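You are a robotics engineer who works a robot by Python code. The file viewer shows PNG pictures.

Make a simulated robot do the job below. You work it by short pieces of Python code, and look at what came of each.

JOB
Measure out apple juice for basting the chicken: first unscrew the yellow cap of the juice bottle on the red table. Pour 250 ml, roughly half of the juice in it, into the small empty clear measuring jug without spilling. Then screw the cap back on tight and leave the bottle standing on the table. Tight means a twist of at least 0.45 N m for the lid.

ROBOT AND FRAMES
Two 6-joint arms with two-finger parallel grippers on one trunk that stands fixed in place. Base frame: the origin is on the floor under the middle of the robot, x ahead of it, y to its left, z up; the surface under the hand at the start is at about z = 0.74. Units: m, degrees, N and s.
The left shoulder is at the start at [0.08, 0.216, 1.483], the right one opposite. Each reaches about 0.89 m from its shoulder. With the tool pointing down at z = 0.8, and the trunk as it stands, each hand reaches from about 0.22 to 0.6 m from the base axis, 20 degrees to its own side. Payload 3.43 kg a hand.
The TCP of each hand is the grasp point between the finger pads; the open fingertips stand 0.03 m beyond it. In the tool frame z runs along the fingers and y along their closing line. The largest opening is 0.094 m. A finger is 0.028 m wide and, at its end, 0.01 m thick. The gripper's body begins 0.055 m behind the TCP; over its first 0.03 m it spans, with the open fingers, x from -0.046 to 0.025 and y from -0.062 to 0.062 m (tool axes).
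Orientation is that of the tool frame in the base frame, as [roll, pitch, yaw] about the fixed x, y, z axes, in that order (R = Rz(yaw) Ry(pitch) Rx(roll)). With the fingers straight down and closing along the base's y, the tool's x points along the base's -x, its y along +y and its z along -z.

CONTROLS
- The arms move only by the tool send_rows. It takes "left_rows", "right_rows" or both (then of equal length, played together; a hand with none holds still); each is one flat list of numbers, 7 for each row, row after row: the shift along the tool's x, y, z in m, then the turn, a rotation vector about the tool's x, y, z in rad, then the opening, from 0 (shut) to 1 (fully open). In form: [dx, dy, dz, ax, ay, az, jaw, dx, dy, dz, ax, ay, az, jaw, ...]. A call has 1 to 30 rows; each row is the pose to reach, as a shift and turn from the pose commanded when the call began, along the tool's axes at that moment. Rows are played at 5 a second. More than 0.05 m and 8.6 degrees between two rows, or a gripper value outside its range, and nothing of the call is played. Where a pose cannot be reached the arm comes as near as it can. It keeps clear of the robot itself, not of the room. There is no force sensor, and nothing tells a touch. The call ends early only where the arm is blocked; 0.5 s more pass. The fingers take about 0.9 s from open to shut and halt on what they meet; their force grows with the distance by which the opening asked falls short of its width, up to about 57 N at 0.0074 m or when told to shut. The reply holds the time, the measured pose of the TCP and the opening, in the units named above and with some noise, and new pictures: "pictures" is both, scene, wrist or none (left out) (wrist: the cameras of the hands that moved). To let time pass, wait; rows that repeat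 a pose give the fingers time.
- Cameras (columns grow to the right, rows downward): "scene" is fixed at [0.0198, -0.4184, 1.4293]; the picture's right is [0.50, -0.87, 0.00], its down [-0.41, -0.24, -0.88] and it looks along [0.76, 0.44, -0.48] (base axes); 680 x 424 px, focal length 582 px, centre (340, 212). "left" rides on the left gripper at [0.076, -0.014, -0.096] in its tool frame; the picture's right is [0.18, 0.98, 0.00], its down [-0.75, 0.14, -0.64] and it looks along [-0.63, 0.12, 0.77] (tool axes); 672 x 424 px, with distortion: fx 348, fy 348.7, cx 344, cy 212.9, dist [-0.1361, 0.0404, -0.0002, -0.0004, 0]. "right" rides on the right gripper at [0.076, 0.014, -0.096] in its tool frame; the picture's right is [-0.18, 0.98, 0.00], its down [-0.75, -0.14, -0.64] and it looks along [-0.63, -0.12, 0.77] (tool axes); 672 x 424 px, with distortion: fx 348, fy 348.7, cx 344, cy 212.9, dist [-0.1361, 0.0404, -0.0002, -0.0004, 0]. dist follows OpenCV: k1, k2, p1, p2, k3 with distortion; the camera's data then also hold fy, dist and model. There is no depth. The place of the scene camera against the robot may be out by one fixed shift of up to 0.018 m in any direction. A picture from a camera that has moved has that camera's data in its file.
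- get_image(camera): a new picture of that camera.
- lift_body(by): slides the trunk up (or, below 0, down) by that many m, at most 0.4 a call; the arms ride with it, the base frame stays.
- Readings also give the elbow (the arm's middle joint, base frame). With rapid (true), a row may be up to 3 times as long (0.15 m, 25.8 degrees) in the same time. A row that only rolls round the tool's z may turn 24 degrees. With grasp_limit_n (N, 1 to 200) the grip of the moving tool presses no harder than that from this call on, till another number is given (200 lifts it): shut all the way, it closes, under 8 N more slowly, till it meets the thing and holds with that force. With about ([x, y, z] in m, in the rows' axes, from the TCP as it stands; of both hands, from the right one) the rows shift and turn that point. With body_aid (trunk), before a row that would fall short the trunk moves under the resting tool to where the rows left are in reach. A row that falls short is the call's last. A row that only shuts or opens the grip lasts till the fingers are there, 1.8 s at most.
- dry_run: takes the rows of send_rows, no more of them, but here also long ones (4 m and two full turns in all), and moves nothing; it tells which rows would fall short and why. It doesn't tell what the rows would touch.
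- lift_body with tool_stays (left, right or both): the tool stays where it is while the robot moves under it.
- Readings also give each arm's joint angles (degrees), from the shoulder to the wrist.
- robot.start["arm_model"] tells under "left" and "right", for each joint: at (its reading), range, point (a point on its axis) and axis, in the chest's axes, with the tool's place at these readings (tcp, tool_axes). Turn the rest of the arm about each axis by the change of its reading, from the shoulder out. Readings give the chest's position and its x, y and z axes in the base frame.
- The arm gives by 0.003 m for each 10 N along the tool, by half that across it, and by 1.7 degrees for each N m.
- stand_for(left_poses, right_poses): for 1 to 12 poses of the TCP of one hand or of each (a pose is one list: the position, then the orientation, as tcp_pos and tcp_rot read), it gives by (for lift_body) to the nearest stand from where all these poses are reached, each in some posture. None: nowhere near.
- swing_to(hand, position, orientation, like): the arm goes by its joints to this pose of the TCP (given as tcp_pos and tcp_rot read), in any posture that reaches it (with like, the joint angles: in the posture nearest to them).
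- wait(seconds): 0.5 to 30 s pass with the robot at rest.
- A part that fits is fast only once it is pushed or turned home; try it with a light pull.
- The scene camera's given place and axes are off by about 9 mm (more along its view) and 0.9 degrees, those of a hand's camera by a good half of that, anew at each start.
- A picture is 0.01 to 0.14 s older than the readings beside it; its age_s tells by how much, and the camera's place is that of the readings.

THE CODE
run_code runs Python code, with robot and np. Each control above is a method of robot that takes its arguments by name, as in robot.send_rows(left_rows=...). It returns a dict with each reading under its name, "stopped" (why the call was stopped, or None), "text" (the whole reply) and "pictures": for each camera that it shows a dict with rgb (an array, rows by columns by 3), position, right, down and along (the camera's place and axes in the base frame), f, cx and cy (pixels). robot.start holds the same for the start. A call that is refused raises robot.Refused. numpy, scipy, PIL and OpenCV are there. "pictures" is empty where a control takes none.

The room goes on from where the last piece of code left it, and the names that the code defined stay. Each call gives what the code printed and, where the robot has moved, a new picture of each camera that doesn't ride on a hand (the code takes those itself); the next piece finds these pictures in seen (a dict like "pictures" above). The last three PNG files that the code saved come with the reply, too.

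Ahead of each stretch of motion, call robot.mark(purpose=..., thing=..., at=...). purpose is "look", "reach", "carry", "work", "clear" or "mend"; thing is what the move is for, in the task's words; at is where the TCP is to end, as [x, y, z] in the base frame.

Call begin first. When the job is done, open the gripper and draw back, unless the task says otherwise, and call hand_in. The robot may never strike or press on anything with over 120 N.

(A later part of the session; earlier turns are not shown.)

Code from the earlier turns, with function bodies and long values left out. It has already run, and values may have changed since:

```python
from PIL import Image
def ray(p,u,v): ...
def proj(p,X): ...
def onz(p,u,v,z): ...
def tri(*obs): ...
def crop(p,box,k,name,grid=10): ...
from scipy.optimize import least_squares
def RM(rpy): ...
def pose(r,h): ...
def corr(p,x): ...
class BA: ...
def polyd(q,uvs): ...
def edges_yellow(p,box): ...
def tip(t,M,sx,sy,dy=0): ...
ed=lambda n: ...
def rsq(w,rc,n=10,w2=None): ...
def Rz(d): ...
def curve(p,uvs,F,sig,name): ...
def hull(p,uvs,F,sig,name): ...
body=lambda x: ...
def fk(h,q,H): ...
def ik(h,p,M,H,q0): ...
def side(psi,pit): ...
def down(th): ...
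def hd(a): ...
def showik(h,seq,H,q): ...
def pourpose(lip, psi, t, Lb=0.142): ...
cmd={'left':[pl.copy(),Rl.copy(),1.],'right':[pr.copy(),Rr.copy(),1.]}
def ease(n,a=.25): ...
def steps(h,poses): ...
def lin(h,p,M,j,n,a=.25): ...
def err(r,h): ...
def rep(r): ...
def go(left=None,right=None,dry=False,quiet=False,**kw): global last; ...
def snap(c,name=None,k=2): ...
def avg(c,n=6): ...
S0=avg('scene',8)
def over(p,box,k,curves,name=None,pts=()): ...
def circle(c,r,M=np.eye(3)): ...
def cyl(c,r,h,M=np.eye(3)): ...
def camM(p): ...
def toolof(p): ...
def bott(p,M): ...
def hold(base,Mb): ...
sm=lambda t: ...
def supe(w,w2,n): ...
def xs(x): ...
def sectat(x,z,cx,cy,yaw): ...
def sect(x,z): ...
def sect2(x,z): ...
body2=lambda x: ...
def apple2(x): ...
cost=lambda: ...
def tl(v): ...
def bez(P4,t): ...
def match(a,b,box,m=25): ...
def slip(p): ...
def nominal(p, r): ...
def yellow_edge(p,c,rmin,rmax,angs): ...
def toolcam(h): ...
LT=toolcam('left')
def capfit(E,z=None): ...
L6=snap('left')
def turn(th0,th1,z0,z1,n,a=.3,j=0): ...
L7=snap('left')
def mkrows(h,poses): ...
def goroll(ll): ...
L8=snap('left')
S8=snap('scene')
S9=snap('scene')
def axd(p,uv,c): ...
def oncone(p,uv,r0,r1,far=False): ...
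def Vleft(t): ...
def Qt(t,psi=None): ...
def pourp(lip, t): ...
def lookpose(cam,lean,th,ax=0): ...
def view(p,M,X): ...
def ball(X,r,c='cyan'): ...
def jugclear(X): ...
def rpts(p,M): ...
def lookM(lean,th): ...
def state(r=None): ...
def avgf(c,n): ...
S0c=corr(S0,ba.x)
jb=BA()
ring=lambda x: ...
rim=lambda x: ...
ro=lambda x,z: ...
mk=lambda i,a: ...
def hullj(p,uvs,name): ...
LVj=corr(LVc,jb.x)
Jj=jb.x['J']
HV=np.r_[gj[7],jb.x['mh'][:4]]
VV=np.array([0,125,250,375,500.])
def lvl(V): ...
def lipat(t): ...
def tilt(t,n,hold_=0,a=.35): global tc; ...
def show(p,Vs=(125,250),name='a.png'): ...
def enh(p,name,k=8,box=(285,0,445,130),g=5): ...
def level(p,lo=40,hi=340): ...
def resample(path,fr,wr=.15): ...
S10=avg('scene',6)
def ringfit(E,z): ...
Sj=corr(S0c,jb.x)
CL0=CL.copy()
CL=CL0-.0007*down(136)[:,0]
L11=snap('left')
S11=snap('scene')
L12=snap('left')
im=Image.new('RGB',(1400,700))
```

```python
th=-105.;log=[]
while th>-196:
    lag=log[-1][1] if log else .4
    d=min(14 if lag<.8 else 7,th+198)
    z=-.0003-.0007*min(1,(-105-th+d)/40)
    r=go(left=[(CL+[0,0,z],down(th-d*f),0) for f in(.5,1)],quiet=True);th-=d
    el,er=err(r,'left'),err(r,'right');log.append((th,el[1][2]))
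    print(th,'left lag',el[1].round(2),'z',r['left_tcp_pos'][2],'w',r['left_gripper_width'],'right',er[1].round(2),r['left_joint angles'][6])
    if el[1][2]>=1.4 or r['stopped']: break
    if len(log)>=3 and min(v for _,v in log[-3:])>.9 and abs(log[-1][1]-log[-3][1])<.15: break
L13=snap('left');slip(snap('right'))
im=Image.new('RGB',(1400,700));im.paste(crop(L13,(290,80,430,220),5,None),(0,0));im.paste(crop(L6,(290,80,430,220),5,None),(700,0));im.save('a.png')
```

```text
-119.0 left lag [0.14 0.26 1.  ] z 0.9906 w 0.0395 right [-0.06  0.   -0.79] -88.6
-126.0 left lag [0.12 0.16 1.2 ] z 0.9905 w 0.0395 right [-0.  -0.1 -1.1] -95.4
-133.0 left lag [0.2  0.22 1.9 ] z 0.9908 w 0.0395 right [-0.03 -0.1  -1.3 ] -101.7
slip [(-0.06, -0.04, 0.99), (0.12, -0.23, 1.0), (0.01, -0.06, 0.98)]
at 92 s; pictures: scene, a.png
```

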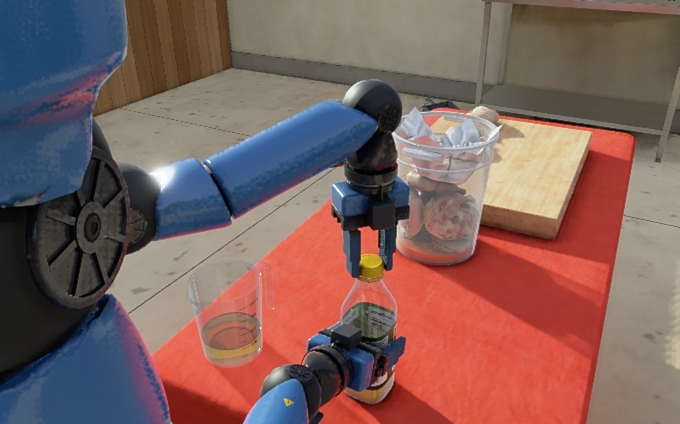

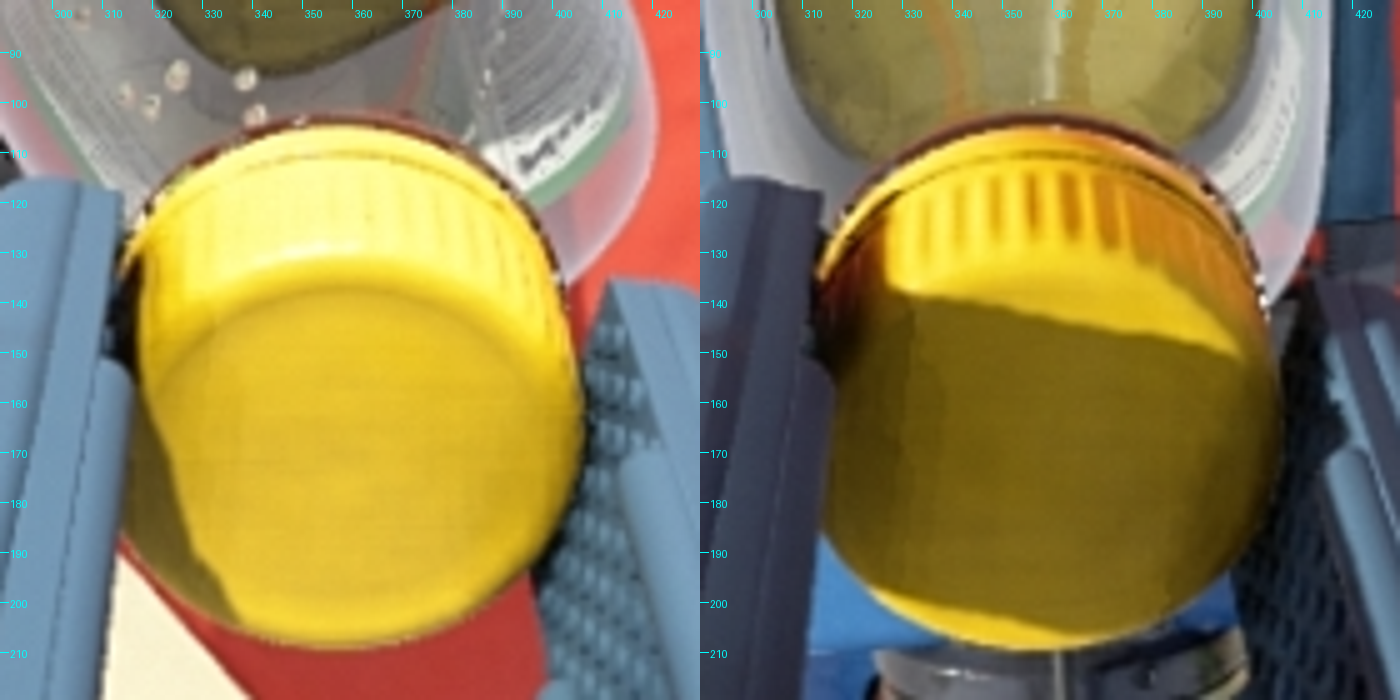

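```python
pL,ML,_=cmd['left'];pR,MR,_=cmd['right']
endL=np.array([.665,.03,1.05]);endR=pR+[-.115,0,.035]
robot.mark(purpose='clear',thing='yellow cap',at=[float(v) for v in pL+[0,0,.045]])
go(left=[(pL,ML,.8)])
go(left=lin('left',pL+[0,0,.05],ML,1,5,.4),right=[(pR,MR,1)]*5)
S12=snap('scene');crop(S12,(320,200,430,410),4,'a.png');R16=snap('right','b.png');slip(R16)
rr=lin('right',endR,MR,1,8,.35);ll=lin('left',endL,ML,1,8,.35)
go(ll,rr,dry=True)
```

```text
t 92.5 stopped None chest [0.0002, 0.0002, 1.3424]
left [0.6239, -0.0907, 0.9904] [-179.9, 0.1, 47.0] w 0.0752 q [-29.4, 52.0, 0.0, 53.2, -0.1, -105.4, -103.7] err mm [ 0.4 -0.5  0.2] deg [-0.    0.14 -0.  ]
right [0.6225, -0.0899, 0.8309] [-179.7, 73.1, -179.6] w 0.0777 q [-19.9, 4.0, 0.0, 75.7, -69.0, -20.3, 73.6] err mm [-1.4  0.1  0.8] deg [-0.09 -0.    0.11]
t 94.0 stopped None chest [0.0003, 0.0002, 1.3424]
left [0.6244, -0.0898, 1.0424] [-179.9, 0.1, 46.9] w 0.094 q [-29.3, 54.3, 0.0, 57.9, -0.1, -112.3, -103.8] err mm [0.9 0.4 2.2] deg [-0.    0.14 -0.1 ]
right [0.6235, -0.0904, 0.8293] [-179.7, 73.1, -179.6] w 0.0939 q [-19.9, 4.1, 0.0, 75.3, -69.7, -20.2, 74.3] err mm [-0.4 -0.4 -0.8] deg [-0.09 -0.    0.11]
slip [(1.02, 5.13, 0.99), (1.13, 5.61, 1.0), (1.0, 4.93, 0.98)]
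{'left': (np.float64(0.0245), np.float64(0.0)), 'right': (np.float64(0.0231), np.float64(0.0))}
every row is in reach
at 94 s; pictures: scene, a.png, b.png
```

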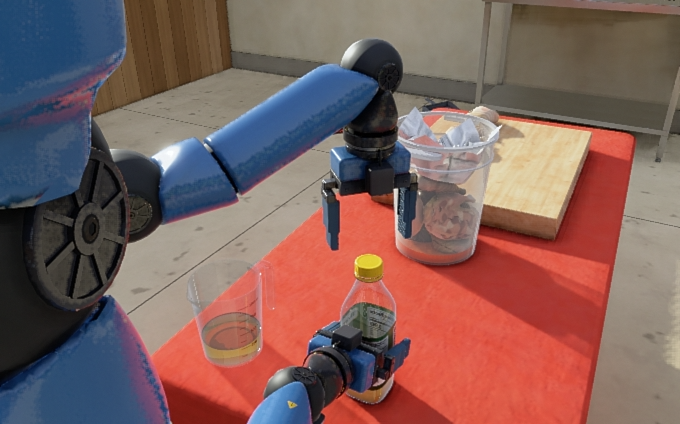

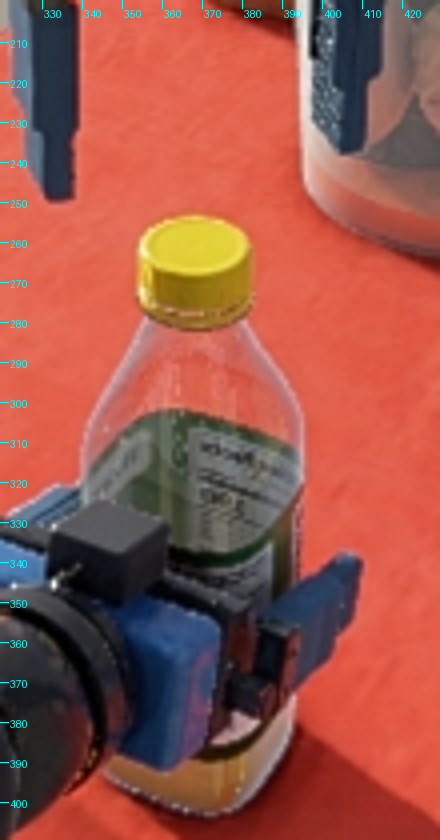

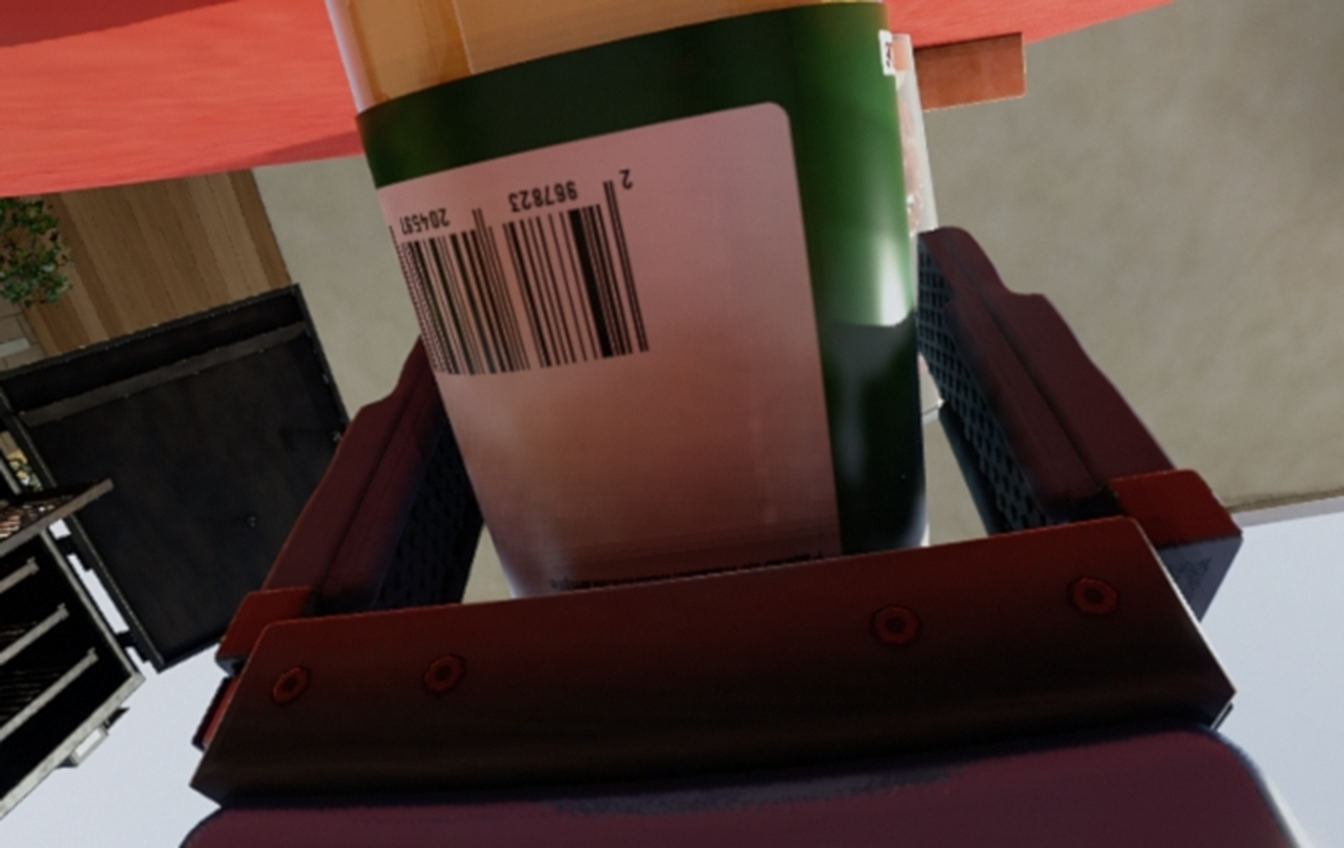

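```python
robot.mark(purpose='clear',thing='juice bottle',at=[float(v) for v in endR])
go(ll,rr)
S13=avg('scene',3);Image.fromarray(S13['rgb']).resize((1360,848),Image.LANCZOS).save('a.png');R17=snap('right','b.png');L14=snap('left','c.png')
print('tub',match(S0,S13,(400,190,480,230),8),'jug',match(S0,S13,(185,255,280,305),8),'board',match(S0,S13,(530,170,595,240),8))
```

```text
t 96.4 stopped None chest [0.0001, 0.0003, 1.3424]
left [0.6661, 0.03, 1.051] [-179.9, 0.1, 46.9] w 0.094 q [-17.6, 53.2, 0.0, 61.8, -0.1, -115.2, -115.5] err mm [1.1 0.  1. ] deg [-0.    0.14 -0.1 ]
right [0.5083, -0.0911, 0.8643] [-179.7, 73.1, -179.5] w 0.0939 q [-28.3, -14.0, 0.0, 100.2, -62.7, -30.5, 67.8] err mm [-0.6 -1.1 -0.8] deg [-0.09 -0.    0.21]
tub (-0.03, 0.0, 1.0) jug (0.0, 0.01, 1.0) board (-0.01, 0.03, 1.0)
at 96 s; pictures: scene, a.png, b.png, c.png
```

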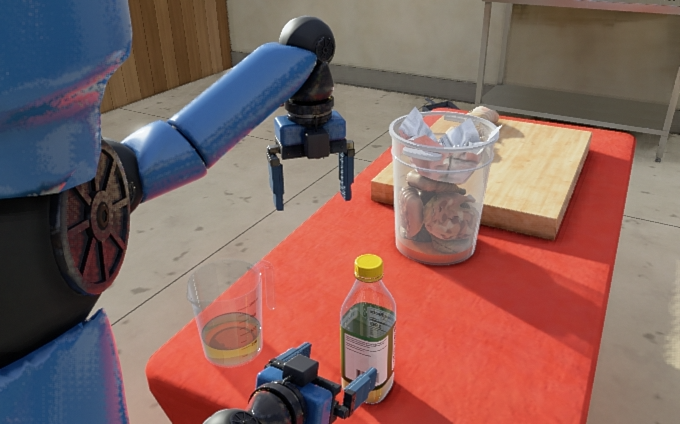

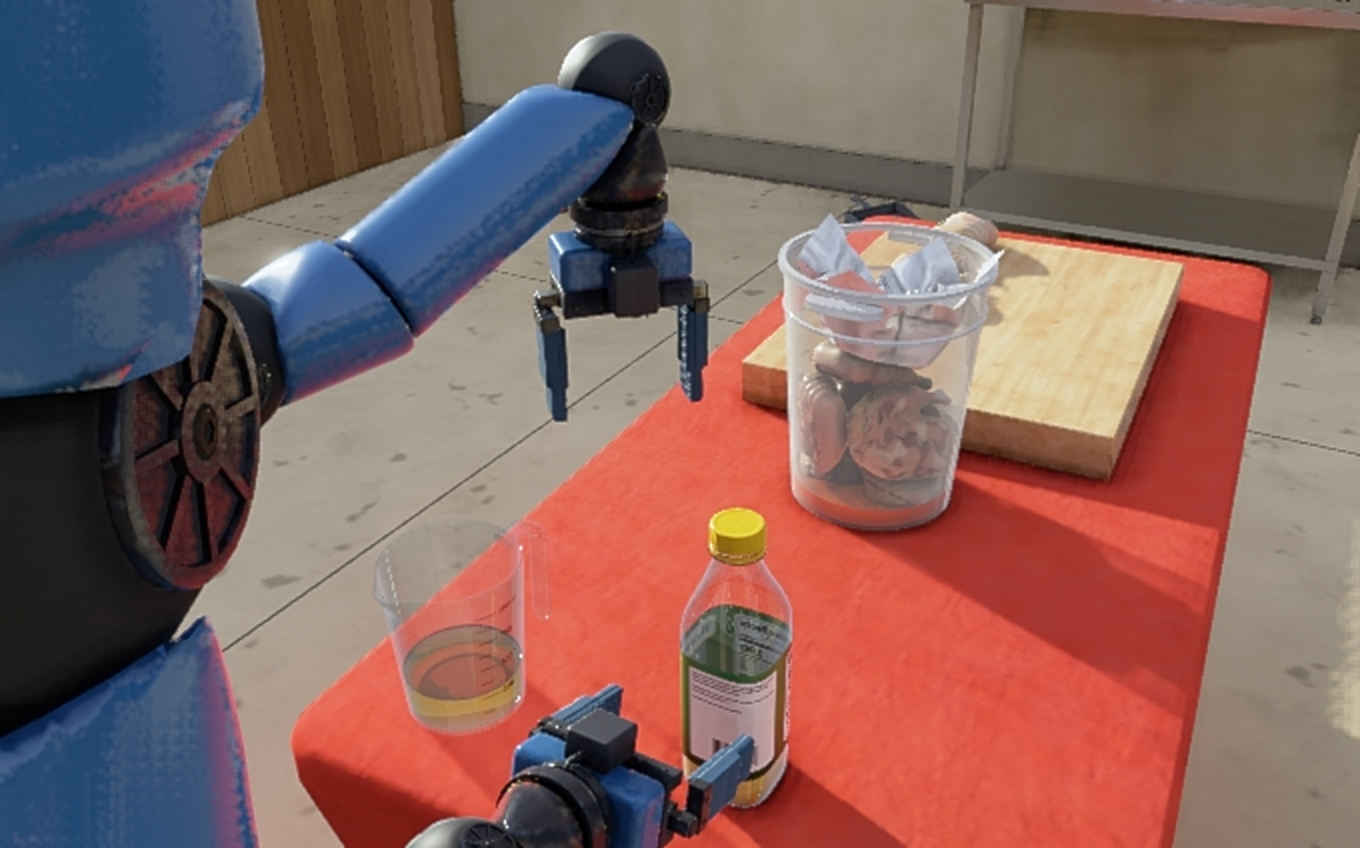

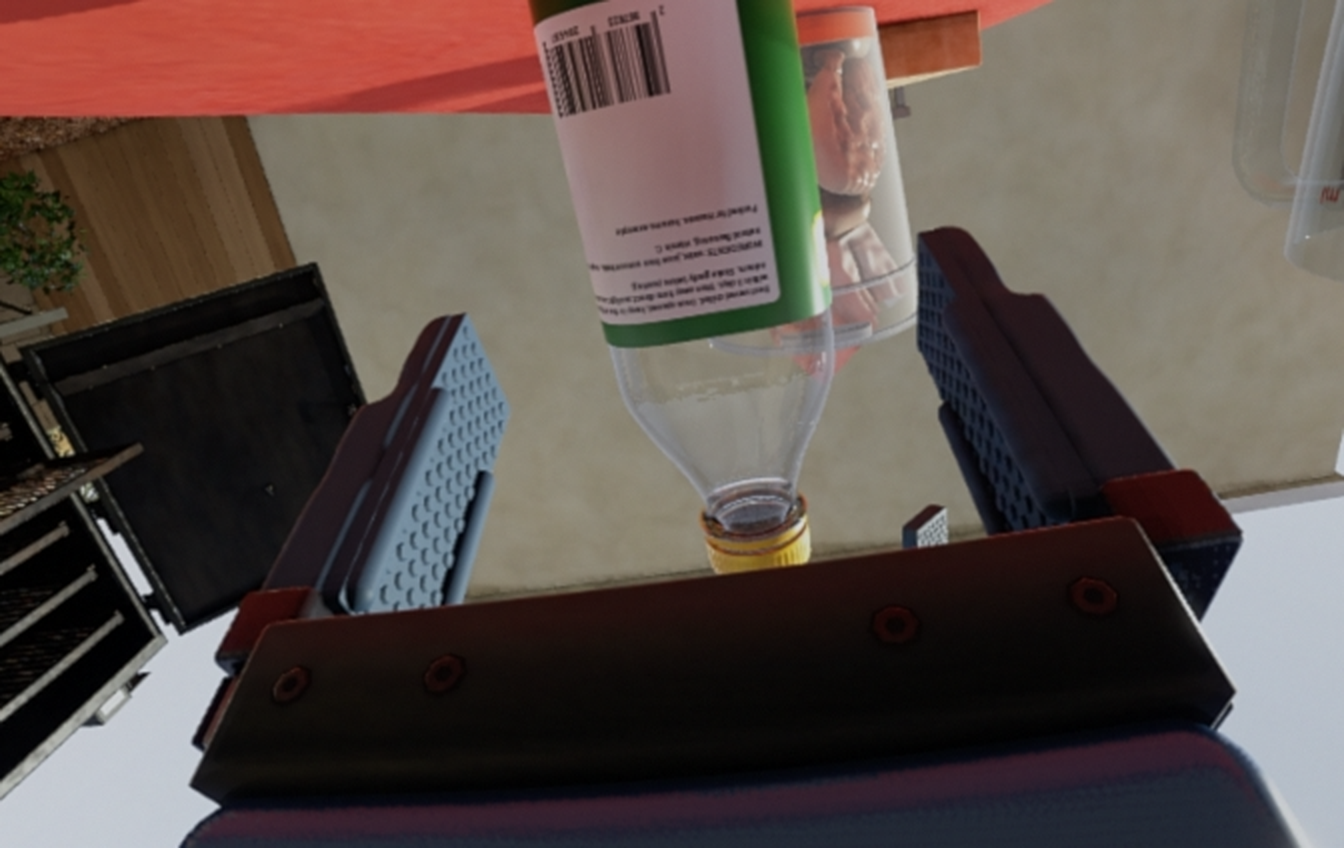

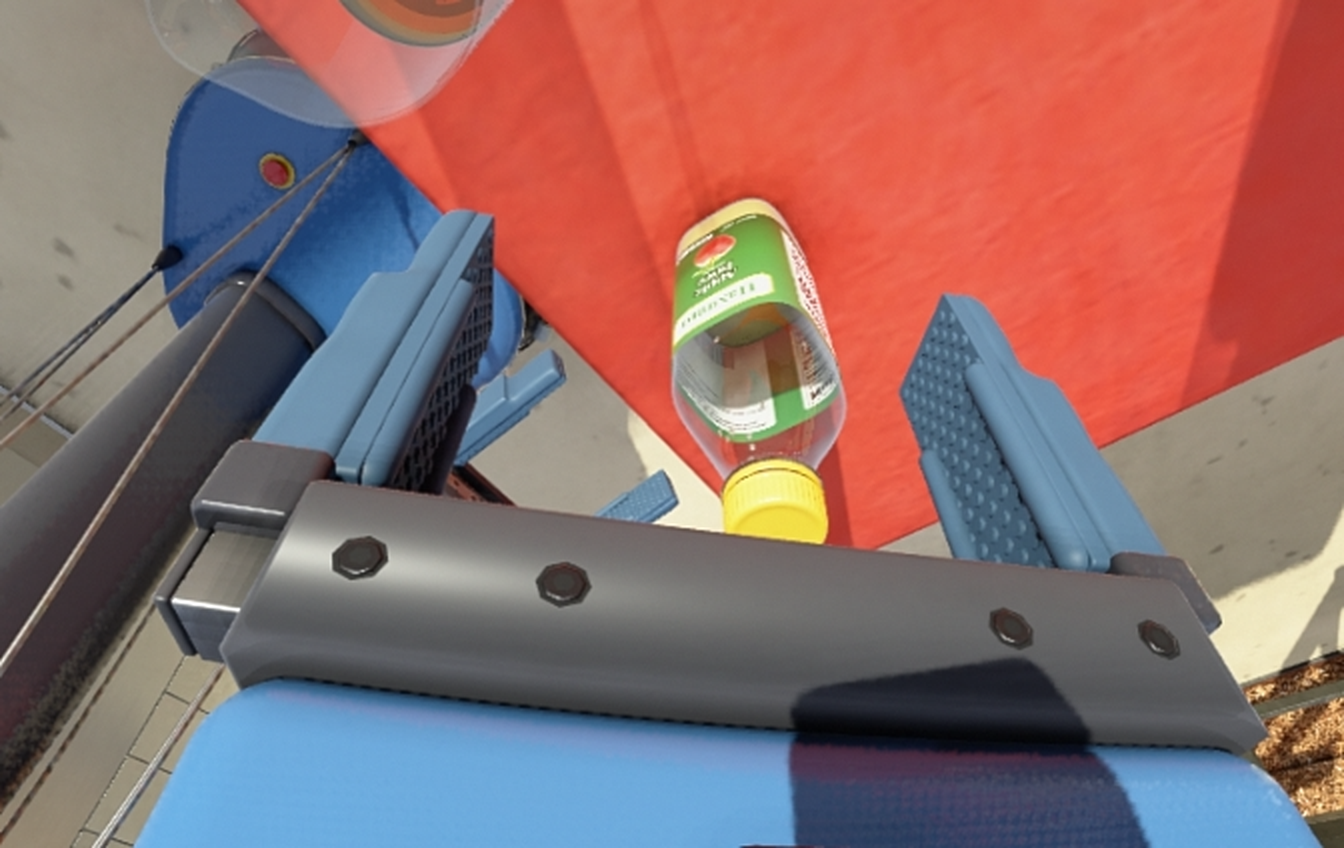

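Request:
hand_in()

```text
Handed in.
```

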